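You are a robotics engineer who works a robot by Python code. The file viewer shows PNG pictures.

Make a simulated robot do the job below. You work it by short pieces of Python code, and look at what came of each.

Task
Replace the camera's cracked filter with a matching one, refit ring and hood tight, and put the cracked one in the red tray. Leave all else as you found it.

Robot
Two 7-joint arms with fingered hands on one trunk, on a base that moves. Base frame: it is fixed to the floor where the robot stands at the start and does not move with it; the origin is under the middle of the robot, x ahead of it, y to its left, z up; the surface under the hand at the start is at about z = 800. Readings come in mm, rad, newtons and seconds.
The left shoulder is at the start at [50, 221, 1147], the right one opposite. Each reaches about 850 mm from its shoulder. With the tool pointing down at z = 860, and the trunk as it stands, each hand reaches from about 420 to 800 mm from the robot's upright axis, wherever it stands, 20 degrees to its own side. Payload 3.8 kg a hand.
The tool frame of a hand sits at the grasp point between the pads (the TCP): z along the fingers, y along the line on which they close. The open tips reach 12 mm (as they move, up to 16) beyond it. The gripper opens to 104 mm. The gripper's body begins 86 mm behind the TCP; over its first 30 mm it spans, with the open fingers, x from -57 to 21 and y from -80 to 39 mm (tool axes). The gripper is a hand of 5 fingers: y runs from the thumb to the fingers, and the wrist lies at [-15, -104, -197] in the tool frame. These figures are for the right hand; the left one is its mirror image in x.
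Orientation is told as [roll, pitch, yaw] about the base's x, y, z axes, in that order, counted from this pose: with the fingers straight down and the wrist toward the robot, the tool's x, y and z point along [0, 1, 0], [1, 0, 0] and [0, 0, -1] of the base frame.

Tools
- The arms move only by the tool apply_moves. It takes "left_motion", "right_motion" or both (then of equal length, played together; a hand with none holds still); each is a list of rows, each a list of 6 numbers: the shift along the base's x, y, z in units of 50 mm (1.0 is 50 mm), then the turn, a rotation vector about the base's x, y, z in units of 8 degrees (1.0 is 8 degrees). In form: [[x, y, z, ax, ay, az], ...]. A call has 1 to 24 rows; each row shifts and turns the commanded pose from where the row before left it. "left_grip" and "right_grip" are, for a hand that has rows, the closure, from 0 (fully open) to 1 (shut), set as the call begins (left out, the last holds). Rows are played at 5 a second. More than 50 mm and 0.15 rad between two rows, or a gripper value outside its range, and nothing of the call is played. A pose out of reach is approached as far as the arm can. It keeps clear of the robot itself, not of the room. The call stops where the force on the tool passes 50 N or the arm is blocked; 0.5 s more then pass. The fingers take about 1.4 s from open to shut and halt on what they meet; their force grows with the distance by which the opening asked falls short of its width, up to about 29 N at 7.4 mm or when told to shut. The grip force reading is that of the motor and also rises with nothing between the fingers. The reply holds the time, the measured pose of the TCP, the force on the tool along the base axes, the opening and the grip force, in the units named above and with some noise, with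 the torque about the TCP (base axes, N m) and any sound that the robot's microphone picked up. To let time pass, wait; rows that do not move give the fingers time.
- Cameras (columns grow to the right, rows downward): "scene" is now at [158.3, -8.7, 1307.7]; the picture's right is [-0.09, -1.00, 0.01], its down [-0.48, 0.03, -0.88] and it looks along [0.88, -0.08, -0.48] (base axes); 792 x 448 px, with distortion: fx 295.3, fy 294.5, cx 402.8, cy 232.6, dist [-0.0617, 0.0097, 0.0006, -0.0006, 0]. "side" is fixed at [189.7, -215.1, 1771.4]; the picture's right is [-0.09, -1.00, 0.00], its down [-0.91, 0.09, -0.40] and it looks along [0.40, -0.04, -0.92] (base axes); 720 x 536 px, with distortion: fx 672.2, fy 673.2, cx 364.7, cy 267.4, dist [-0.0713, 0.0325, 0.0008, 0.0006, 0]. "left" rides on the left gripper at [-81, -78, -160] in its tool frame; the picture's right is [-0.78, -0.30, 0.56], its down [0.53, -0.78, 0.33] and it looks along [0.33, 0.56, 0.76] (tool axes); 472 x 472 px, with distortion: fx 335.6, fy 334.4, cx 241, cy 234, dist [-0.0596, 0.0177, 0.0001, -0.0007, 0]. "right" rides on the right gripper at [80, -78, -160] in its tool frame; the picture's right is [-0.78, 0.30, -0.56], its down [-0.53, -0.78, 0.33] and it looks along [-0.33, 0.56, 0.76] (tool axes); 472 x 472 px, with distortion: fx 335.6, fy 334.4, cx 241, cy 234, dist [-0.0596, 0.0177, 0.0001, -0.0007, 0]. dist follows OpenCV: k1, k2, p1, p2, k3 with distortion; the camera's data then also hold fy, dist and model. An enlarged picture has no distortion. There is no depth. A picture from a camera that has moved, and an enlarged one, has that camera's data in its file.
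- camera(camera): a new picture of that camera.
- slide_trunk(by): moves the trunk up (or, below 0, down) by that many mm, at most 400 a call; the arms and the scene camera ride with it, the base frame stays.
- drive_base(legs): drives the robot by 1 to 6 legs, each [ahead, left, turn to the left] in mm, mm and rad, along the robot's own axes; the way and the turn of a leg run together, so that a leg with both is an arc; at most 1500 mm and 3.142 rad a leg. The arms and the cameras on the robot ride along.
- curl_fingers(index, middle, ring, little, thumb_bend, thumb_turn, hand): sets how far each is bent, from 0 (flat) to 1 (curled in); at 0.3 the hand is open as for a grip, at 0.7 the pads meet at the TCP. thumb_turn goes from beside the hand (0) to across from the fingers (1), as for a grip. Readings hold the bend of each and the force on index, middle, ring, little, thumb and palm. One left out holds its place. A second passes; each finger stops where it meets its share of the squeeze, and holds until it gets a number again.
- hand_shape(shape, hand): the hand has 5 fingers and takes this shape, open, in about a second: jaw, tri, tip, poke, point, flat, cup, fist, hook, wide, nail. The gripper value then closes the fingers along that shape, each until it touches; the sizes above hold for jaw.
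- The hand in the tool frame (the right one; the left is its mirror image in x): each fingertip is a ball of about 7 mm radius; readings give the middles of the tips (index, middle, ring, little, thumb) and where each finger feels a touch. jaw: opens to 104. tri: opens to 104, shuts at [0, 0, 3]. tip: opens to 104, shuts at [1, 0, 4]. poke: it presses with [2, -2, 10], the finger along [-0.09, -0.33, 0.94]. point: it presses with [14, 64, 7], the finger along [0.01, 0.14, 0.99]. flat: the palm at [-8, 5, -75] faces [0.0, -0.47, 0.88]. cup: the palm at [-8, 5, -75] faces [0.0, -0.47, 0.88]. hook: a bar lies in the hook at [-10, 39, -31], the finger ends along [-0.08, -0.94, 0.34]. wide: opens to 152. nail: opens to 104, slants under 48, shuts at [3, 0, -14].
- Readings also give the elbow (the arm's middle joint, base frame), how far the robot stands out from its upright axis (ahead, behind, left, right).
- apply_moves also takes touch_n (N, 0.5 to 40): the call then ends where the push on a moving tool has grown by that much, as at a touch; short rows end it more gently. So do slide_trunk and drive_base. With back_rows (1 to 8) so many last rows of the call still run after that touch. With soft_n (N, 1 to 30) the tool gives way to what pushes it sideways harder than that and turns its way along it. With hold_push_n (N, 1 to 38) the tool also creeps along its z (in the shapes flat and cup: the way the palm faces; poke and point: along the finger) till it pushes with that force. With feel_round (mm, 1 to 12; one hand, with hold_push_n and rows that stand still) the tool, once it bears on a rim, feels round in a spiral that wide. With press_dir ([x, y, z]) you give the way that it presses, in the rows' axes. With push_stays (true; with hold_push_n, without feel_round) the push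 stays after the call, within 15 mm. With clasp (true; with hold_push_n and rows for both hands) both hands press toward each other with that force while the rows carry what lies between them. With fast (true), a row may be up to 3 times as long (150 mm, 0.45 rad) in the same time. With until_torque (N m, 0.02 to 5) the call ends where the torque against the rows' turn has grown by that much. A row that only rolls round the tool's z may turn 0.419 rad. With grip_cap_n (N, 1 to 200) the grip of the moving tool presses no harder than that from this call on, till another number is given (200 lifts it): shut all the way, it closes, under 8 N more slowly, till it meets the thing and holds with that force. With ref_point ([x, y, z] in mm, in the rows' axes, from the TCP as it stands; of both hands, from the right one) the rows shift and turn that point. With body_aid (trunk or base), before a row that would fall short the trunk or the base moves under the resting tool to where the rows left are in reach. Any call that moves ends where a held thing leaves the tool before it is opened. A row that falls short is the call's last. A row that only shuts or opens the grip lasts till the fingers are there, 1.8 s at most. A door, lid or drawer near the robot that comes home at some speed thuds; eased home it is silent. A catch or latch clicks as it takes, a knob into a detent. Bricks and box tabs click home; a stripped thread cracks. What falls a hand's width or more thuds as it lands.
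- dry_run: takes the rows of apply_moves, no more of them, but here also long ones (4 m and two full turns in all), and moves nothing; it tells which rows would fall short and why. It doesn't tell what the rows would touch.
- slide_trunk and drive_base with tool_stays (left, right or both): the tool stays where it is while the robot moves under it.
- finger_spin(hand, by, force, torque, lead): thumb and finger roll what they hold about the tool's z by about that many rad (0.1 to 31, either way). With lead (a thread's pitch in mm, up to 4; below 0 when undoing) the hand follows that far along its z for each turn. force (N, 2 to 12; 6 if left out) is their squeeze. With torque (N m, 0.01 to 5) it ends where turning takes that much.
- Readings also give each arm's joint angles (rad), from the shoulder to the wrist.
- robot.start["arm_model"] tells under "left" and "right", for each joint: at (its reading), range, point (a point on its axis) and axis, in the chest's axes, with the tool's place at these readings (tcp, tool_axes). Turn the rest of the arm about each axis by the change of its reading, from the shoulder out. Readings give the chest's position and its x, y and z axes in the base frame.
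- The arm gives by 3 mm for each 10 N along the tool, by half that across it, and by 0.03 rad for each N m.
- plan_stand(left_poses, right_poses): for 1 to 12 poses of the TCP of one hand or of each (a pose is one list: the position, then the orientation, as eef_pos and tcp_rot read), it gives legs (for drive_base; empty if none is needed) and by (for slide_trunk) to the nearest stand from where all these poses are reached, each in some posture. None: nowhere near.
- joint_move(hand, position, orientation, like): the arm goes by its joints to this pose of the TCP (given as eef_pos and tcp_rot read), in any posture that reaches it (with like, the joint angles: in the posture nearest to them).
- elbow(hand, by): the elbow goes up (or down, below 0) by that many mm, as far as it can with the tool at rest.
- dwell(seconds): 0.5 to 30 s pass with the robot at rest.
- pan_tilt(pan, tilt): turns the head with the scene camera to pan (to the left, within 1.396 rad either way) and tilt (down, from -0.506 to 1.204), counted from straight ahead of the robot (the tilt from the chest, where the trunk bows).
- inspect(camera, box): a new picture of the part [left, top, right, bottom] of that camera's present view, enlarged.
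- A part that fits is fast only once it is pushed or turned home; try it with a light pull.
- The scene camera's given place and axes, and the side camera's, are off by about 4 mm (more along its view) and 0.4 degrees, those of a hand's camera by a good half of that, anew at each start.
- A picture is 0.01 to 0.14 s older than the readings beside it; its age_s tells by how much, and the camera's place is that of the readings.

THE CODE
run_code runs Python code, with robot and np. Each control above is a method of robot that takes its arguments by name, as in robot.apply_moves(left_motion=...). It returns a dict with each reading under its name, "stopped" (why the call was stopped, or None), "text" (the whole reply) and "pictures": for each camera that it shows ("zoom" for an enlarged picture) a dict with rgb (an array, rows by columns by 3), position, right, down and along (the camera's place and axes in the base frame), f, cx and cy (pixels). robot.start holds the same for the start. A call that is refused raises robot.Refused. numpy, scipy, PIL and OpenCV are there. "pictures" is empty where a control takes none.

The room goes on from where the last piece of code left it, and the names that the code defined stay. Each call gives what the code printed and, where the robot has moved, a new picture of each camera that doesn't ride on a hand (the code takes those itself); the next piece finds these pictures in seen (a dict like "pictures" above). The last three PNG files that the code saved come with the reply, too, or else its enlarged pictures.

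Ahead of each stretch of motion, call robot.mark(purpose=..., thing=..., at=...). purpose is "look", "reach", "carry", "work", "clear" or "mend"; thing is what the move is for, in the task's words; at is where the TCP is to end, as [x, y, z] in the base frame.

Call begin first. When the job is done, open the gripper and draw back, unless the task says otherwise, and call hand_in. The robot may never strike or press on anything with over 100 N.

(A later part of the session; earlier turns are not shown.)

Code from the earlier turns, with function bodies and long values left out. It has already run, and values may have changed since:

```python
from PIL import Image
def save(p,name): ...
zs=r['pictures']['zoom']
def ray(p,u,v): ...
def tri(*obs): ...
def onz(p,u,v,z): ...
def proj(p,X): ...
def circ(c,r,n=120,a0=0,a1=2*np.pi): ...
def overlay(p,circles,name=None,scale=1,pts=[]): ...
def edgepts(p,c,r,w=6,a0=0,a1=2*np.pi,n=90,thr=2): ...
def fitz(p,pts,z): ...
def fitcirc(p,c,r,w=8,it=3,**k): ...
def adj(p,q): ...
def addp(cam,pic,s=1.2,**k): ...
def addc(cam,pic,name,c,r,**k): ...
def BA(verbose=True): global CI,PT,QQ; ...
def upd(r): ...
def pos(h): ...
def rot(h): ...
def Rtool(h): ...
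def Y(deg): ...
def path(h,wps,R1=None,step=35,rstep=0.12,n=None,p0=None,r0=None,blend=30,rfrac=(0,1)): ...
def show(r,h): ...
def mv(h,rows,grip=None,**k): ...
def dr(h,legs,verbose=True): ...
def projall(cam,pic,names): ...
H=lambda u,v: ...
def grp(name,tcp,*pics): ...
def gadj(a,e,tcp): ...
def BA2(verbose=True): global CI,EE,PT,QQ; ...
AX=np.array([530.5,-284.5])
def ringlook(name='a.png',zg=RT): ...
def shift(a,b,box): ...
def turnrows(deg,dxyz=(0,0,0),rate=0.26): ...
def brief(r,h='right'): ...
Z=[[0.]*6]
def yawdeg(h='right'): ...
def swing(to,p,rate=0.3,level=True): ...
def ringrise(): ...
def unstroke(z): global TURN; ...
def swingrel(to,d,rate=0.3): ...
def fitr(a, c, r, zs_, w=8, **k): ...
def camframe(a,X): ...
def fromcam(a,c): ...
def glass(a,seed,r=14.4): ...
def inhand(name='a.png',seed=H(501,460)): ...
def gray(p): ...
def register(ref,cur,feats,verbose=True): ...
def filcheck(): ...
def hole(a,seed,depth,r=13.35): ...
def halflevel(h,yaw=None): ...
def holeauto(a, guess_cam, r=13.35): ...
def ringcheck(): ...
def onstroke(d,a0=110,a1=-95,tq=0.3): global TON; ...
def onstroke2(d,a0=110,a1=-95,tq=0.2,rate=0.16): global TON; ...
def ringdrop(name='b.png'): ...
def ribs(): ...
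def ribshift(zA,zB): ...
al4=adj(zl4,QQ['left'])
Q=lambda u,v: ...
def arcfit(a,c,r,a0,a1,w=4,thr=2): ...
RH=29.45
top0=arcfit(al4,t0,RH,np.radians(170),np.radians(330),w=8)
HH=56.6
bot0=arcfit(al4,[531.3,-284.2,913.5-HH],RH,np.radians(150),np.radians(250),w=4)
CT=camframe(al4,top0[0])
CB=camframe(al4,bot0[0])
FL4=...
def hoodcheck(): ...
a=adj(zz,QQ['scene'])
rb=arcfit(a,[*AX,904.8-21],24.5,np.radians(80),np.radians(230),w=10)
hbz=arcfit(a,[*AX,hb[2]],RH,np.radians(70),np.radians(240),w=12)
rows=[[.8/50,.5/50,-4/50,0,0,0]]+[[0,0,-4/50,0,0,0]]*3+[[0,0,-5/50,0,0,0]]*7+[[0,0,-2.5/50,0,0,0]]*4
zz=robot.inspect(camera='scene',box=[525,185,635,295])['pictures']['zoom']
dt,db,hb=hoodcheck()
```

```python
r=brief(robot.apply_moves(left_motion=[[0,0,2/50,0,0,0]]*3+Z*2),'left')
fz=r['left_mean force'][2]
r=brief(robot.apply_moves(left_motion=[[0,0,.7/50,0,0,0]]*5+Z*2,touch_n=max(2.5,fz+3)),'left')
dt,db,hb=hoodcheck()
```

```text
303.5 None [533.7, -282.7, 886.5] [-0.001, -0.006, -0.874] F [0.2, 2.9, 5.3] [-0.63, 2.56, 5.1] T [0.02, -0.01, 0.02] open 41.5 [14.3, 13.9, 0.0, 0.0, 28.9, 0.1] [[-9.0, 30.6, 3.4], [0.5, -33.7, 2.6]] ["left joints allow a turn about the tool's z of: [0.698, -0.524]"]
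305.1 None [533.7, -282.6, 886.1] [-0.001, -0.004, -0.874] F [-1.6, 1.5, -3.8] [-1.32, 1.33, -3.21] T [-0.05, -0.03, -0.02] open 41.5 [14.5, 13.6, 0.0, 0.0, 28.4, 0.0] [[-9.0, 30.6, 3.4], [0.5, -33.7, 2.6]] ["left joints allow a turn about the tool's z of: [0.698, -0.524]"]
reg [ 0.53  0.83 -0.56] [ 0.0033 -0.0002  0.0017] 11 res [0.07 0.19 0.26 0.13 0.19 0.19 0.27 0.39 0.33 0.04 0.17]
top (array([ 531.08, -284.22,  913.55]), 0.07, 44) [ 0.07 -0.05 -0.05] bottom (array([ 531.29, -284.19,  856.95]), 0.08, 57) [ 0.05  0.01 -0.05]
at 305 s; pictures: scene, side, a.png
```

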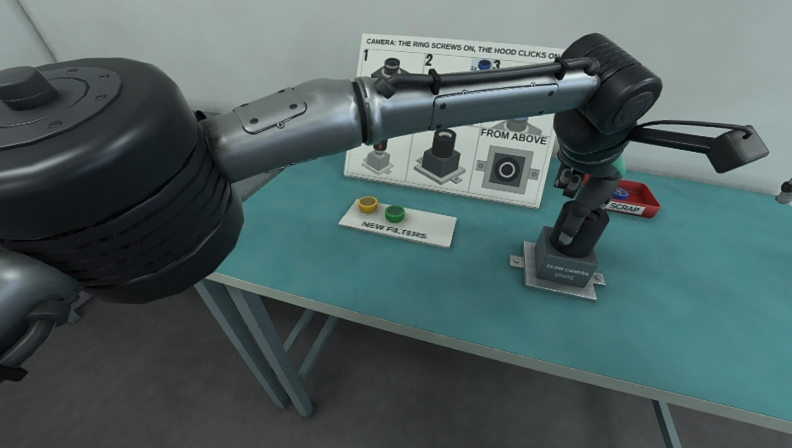

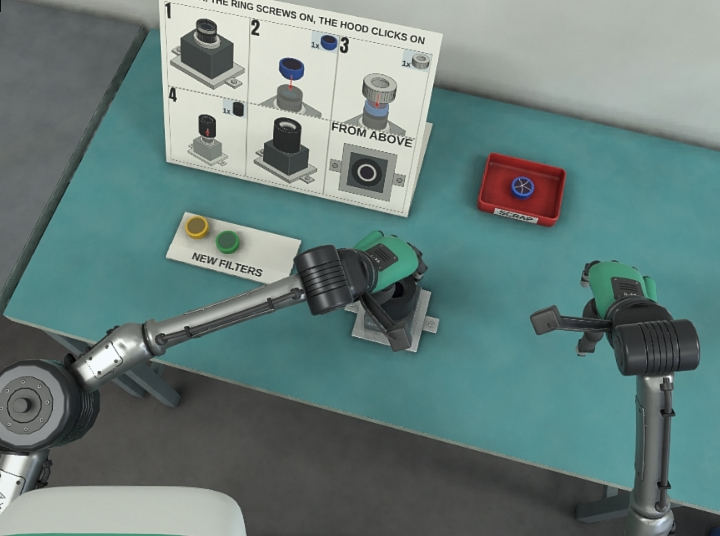

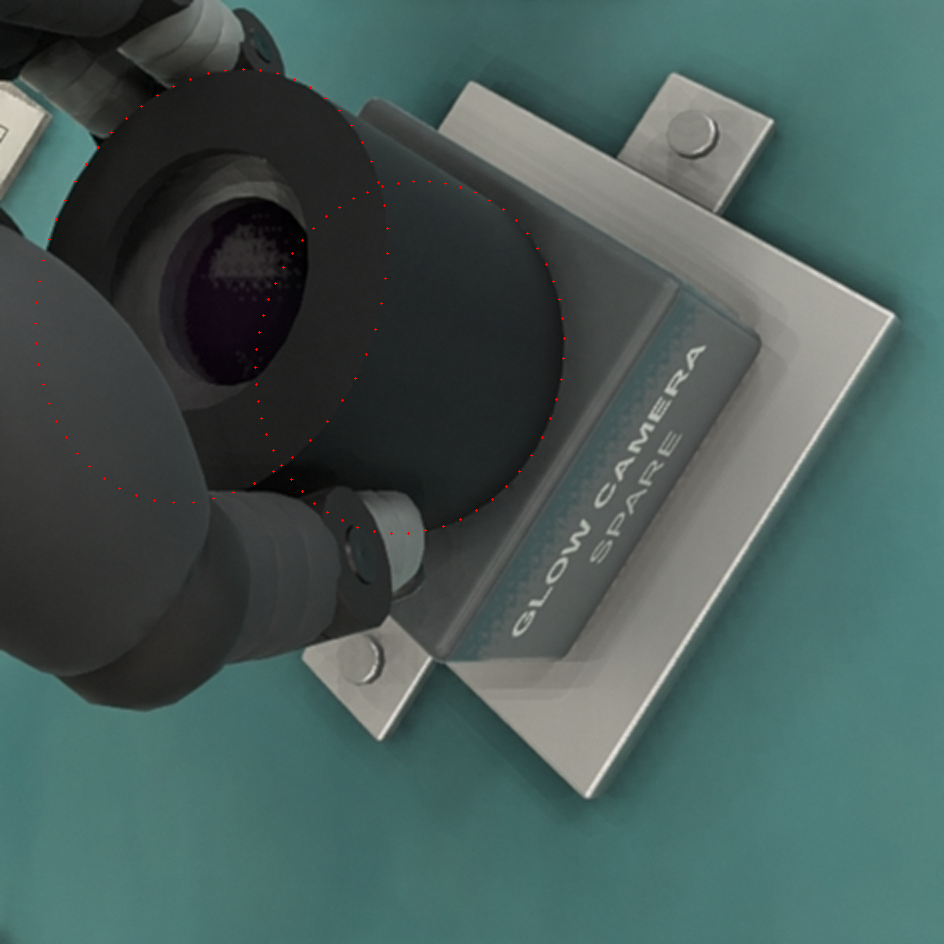

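```python
robot.mark(purpose='clear',thing='hood',at=[520,30,985])
p=pos('left')
rows=path('left',[[p[0],p[1],985],[520,30,985]],Y(-15),blend=45,step=36,rfrac=(.2,1))
print(robot.dry_run(left_motion=rows)['text'].split('\n')[0])
r=brief(robot.apply_moves(left_motion=Z+rows,left_grip=0.0),'left')
zf=robot.inspect(camera='side',box=[335,255,455,360])['pictures']['zoom']
Image.fromarray(np.hstack([zs['rgb'],zf['rgb']])).save('a.png')
for nm,z in (('before',zs),('now',zf)): print(nm,fitcirc(adj(z,QQ['side']),[530.6,-284.2,913.6],29.4,w=4))
zt2_=robot.inspect(camera='side',box=[465,140,580,235])['pictures']['zoom']; save(zt2_,'b.png')
save(robot.inspect(camera='scene',box=[330,150,680,320])['pictures']['zoom'],'c.png')
```

```text
every row is in reach
310.7 None [520.2, 29.5, 986.7] [-0.001, 0.002, -0.261] F [0.6, -0.2, 0.2] None T [0.01, 0.04, -0.01] open 98.4 [0.1, 0.0, 0.0, 0.1, 0.0, 0.0] [[-9.7, 54.9, 4.1], [0.4, -59.8, 1.2]] ["left joints allow a turn about the tool's z of: [2.443, -2.094]"]
before (array([ 530.63, -284.18,  913.6 ]), np.float64(29.33), np.float64(0.07), 85)
now (array([ 530.63, -284.18,  913.6 ]), np.float64(29.34), np.float64(0.06), 86)
at 311 s; pictures: scene, side, a.png, b.png, c.png
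```

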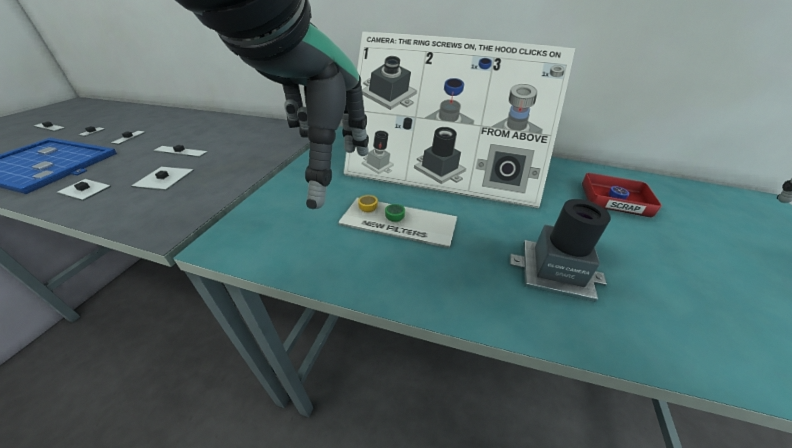

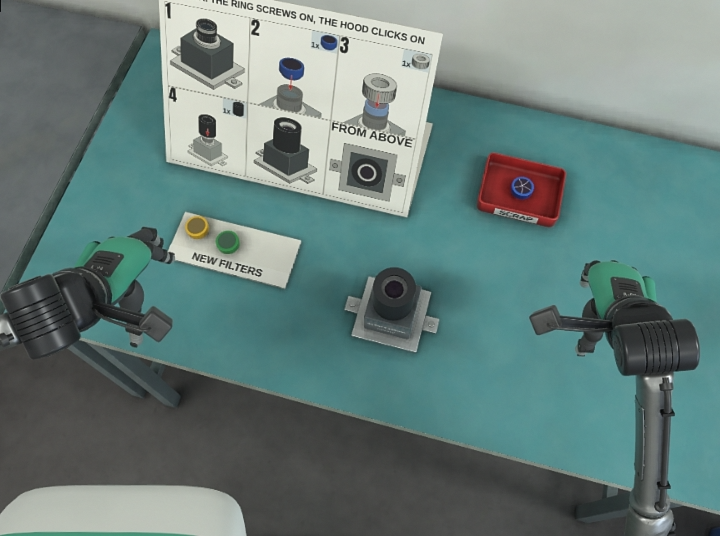

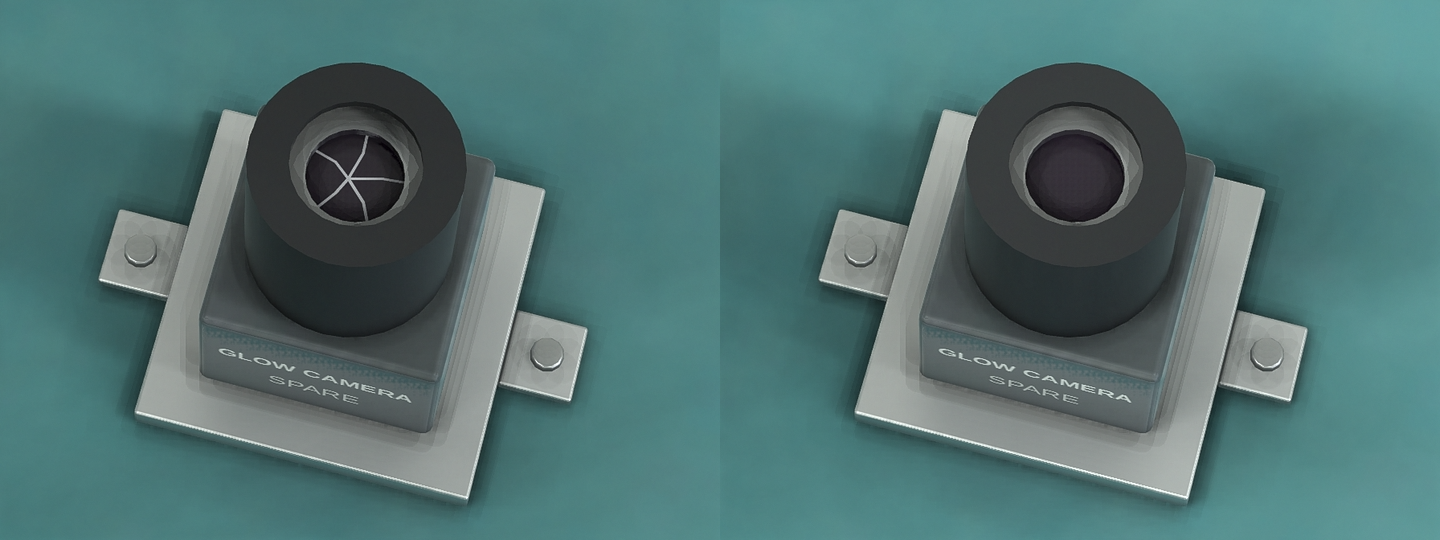

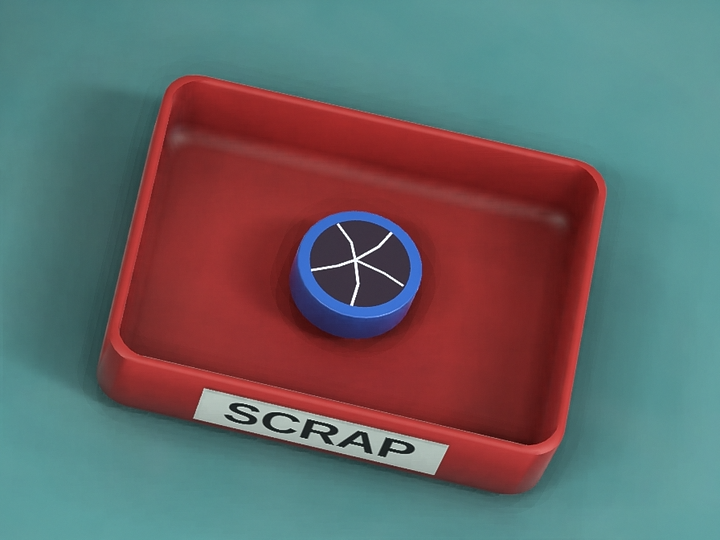

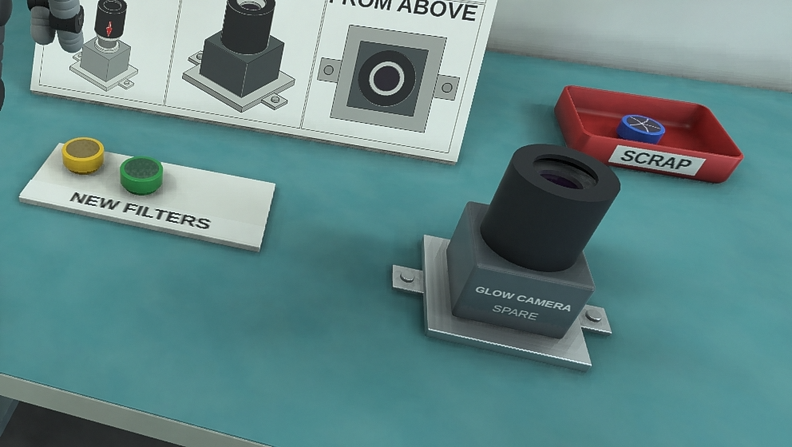

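Request:
hand_in()

```text
Handed in.
```

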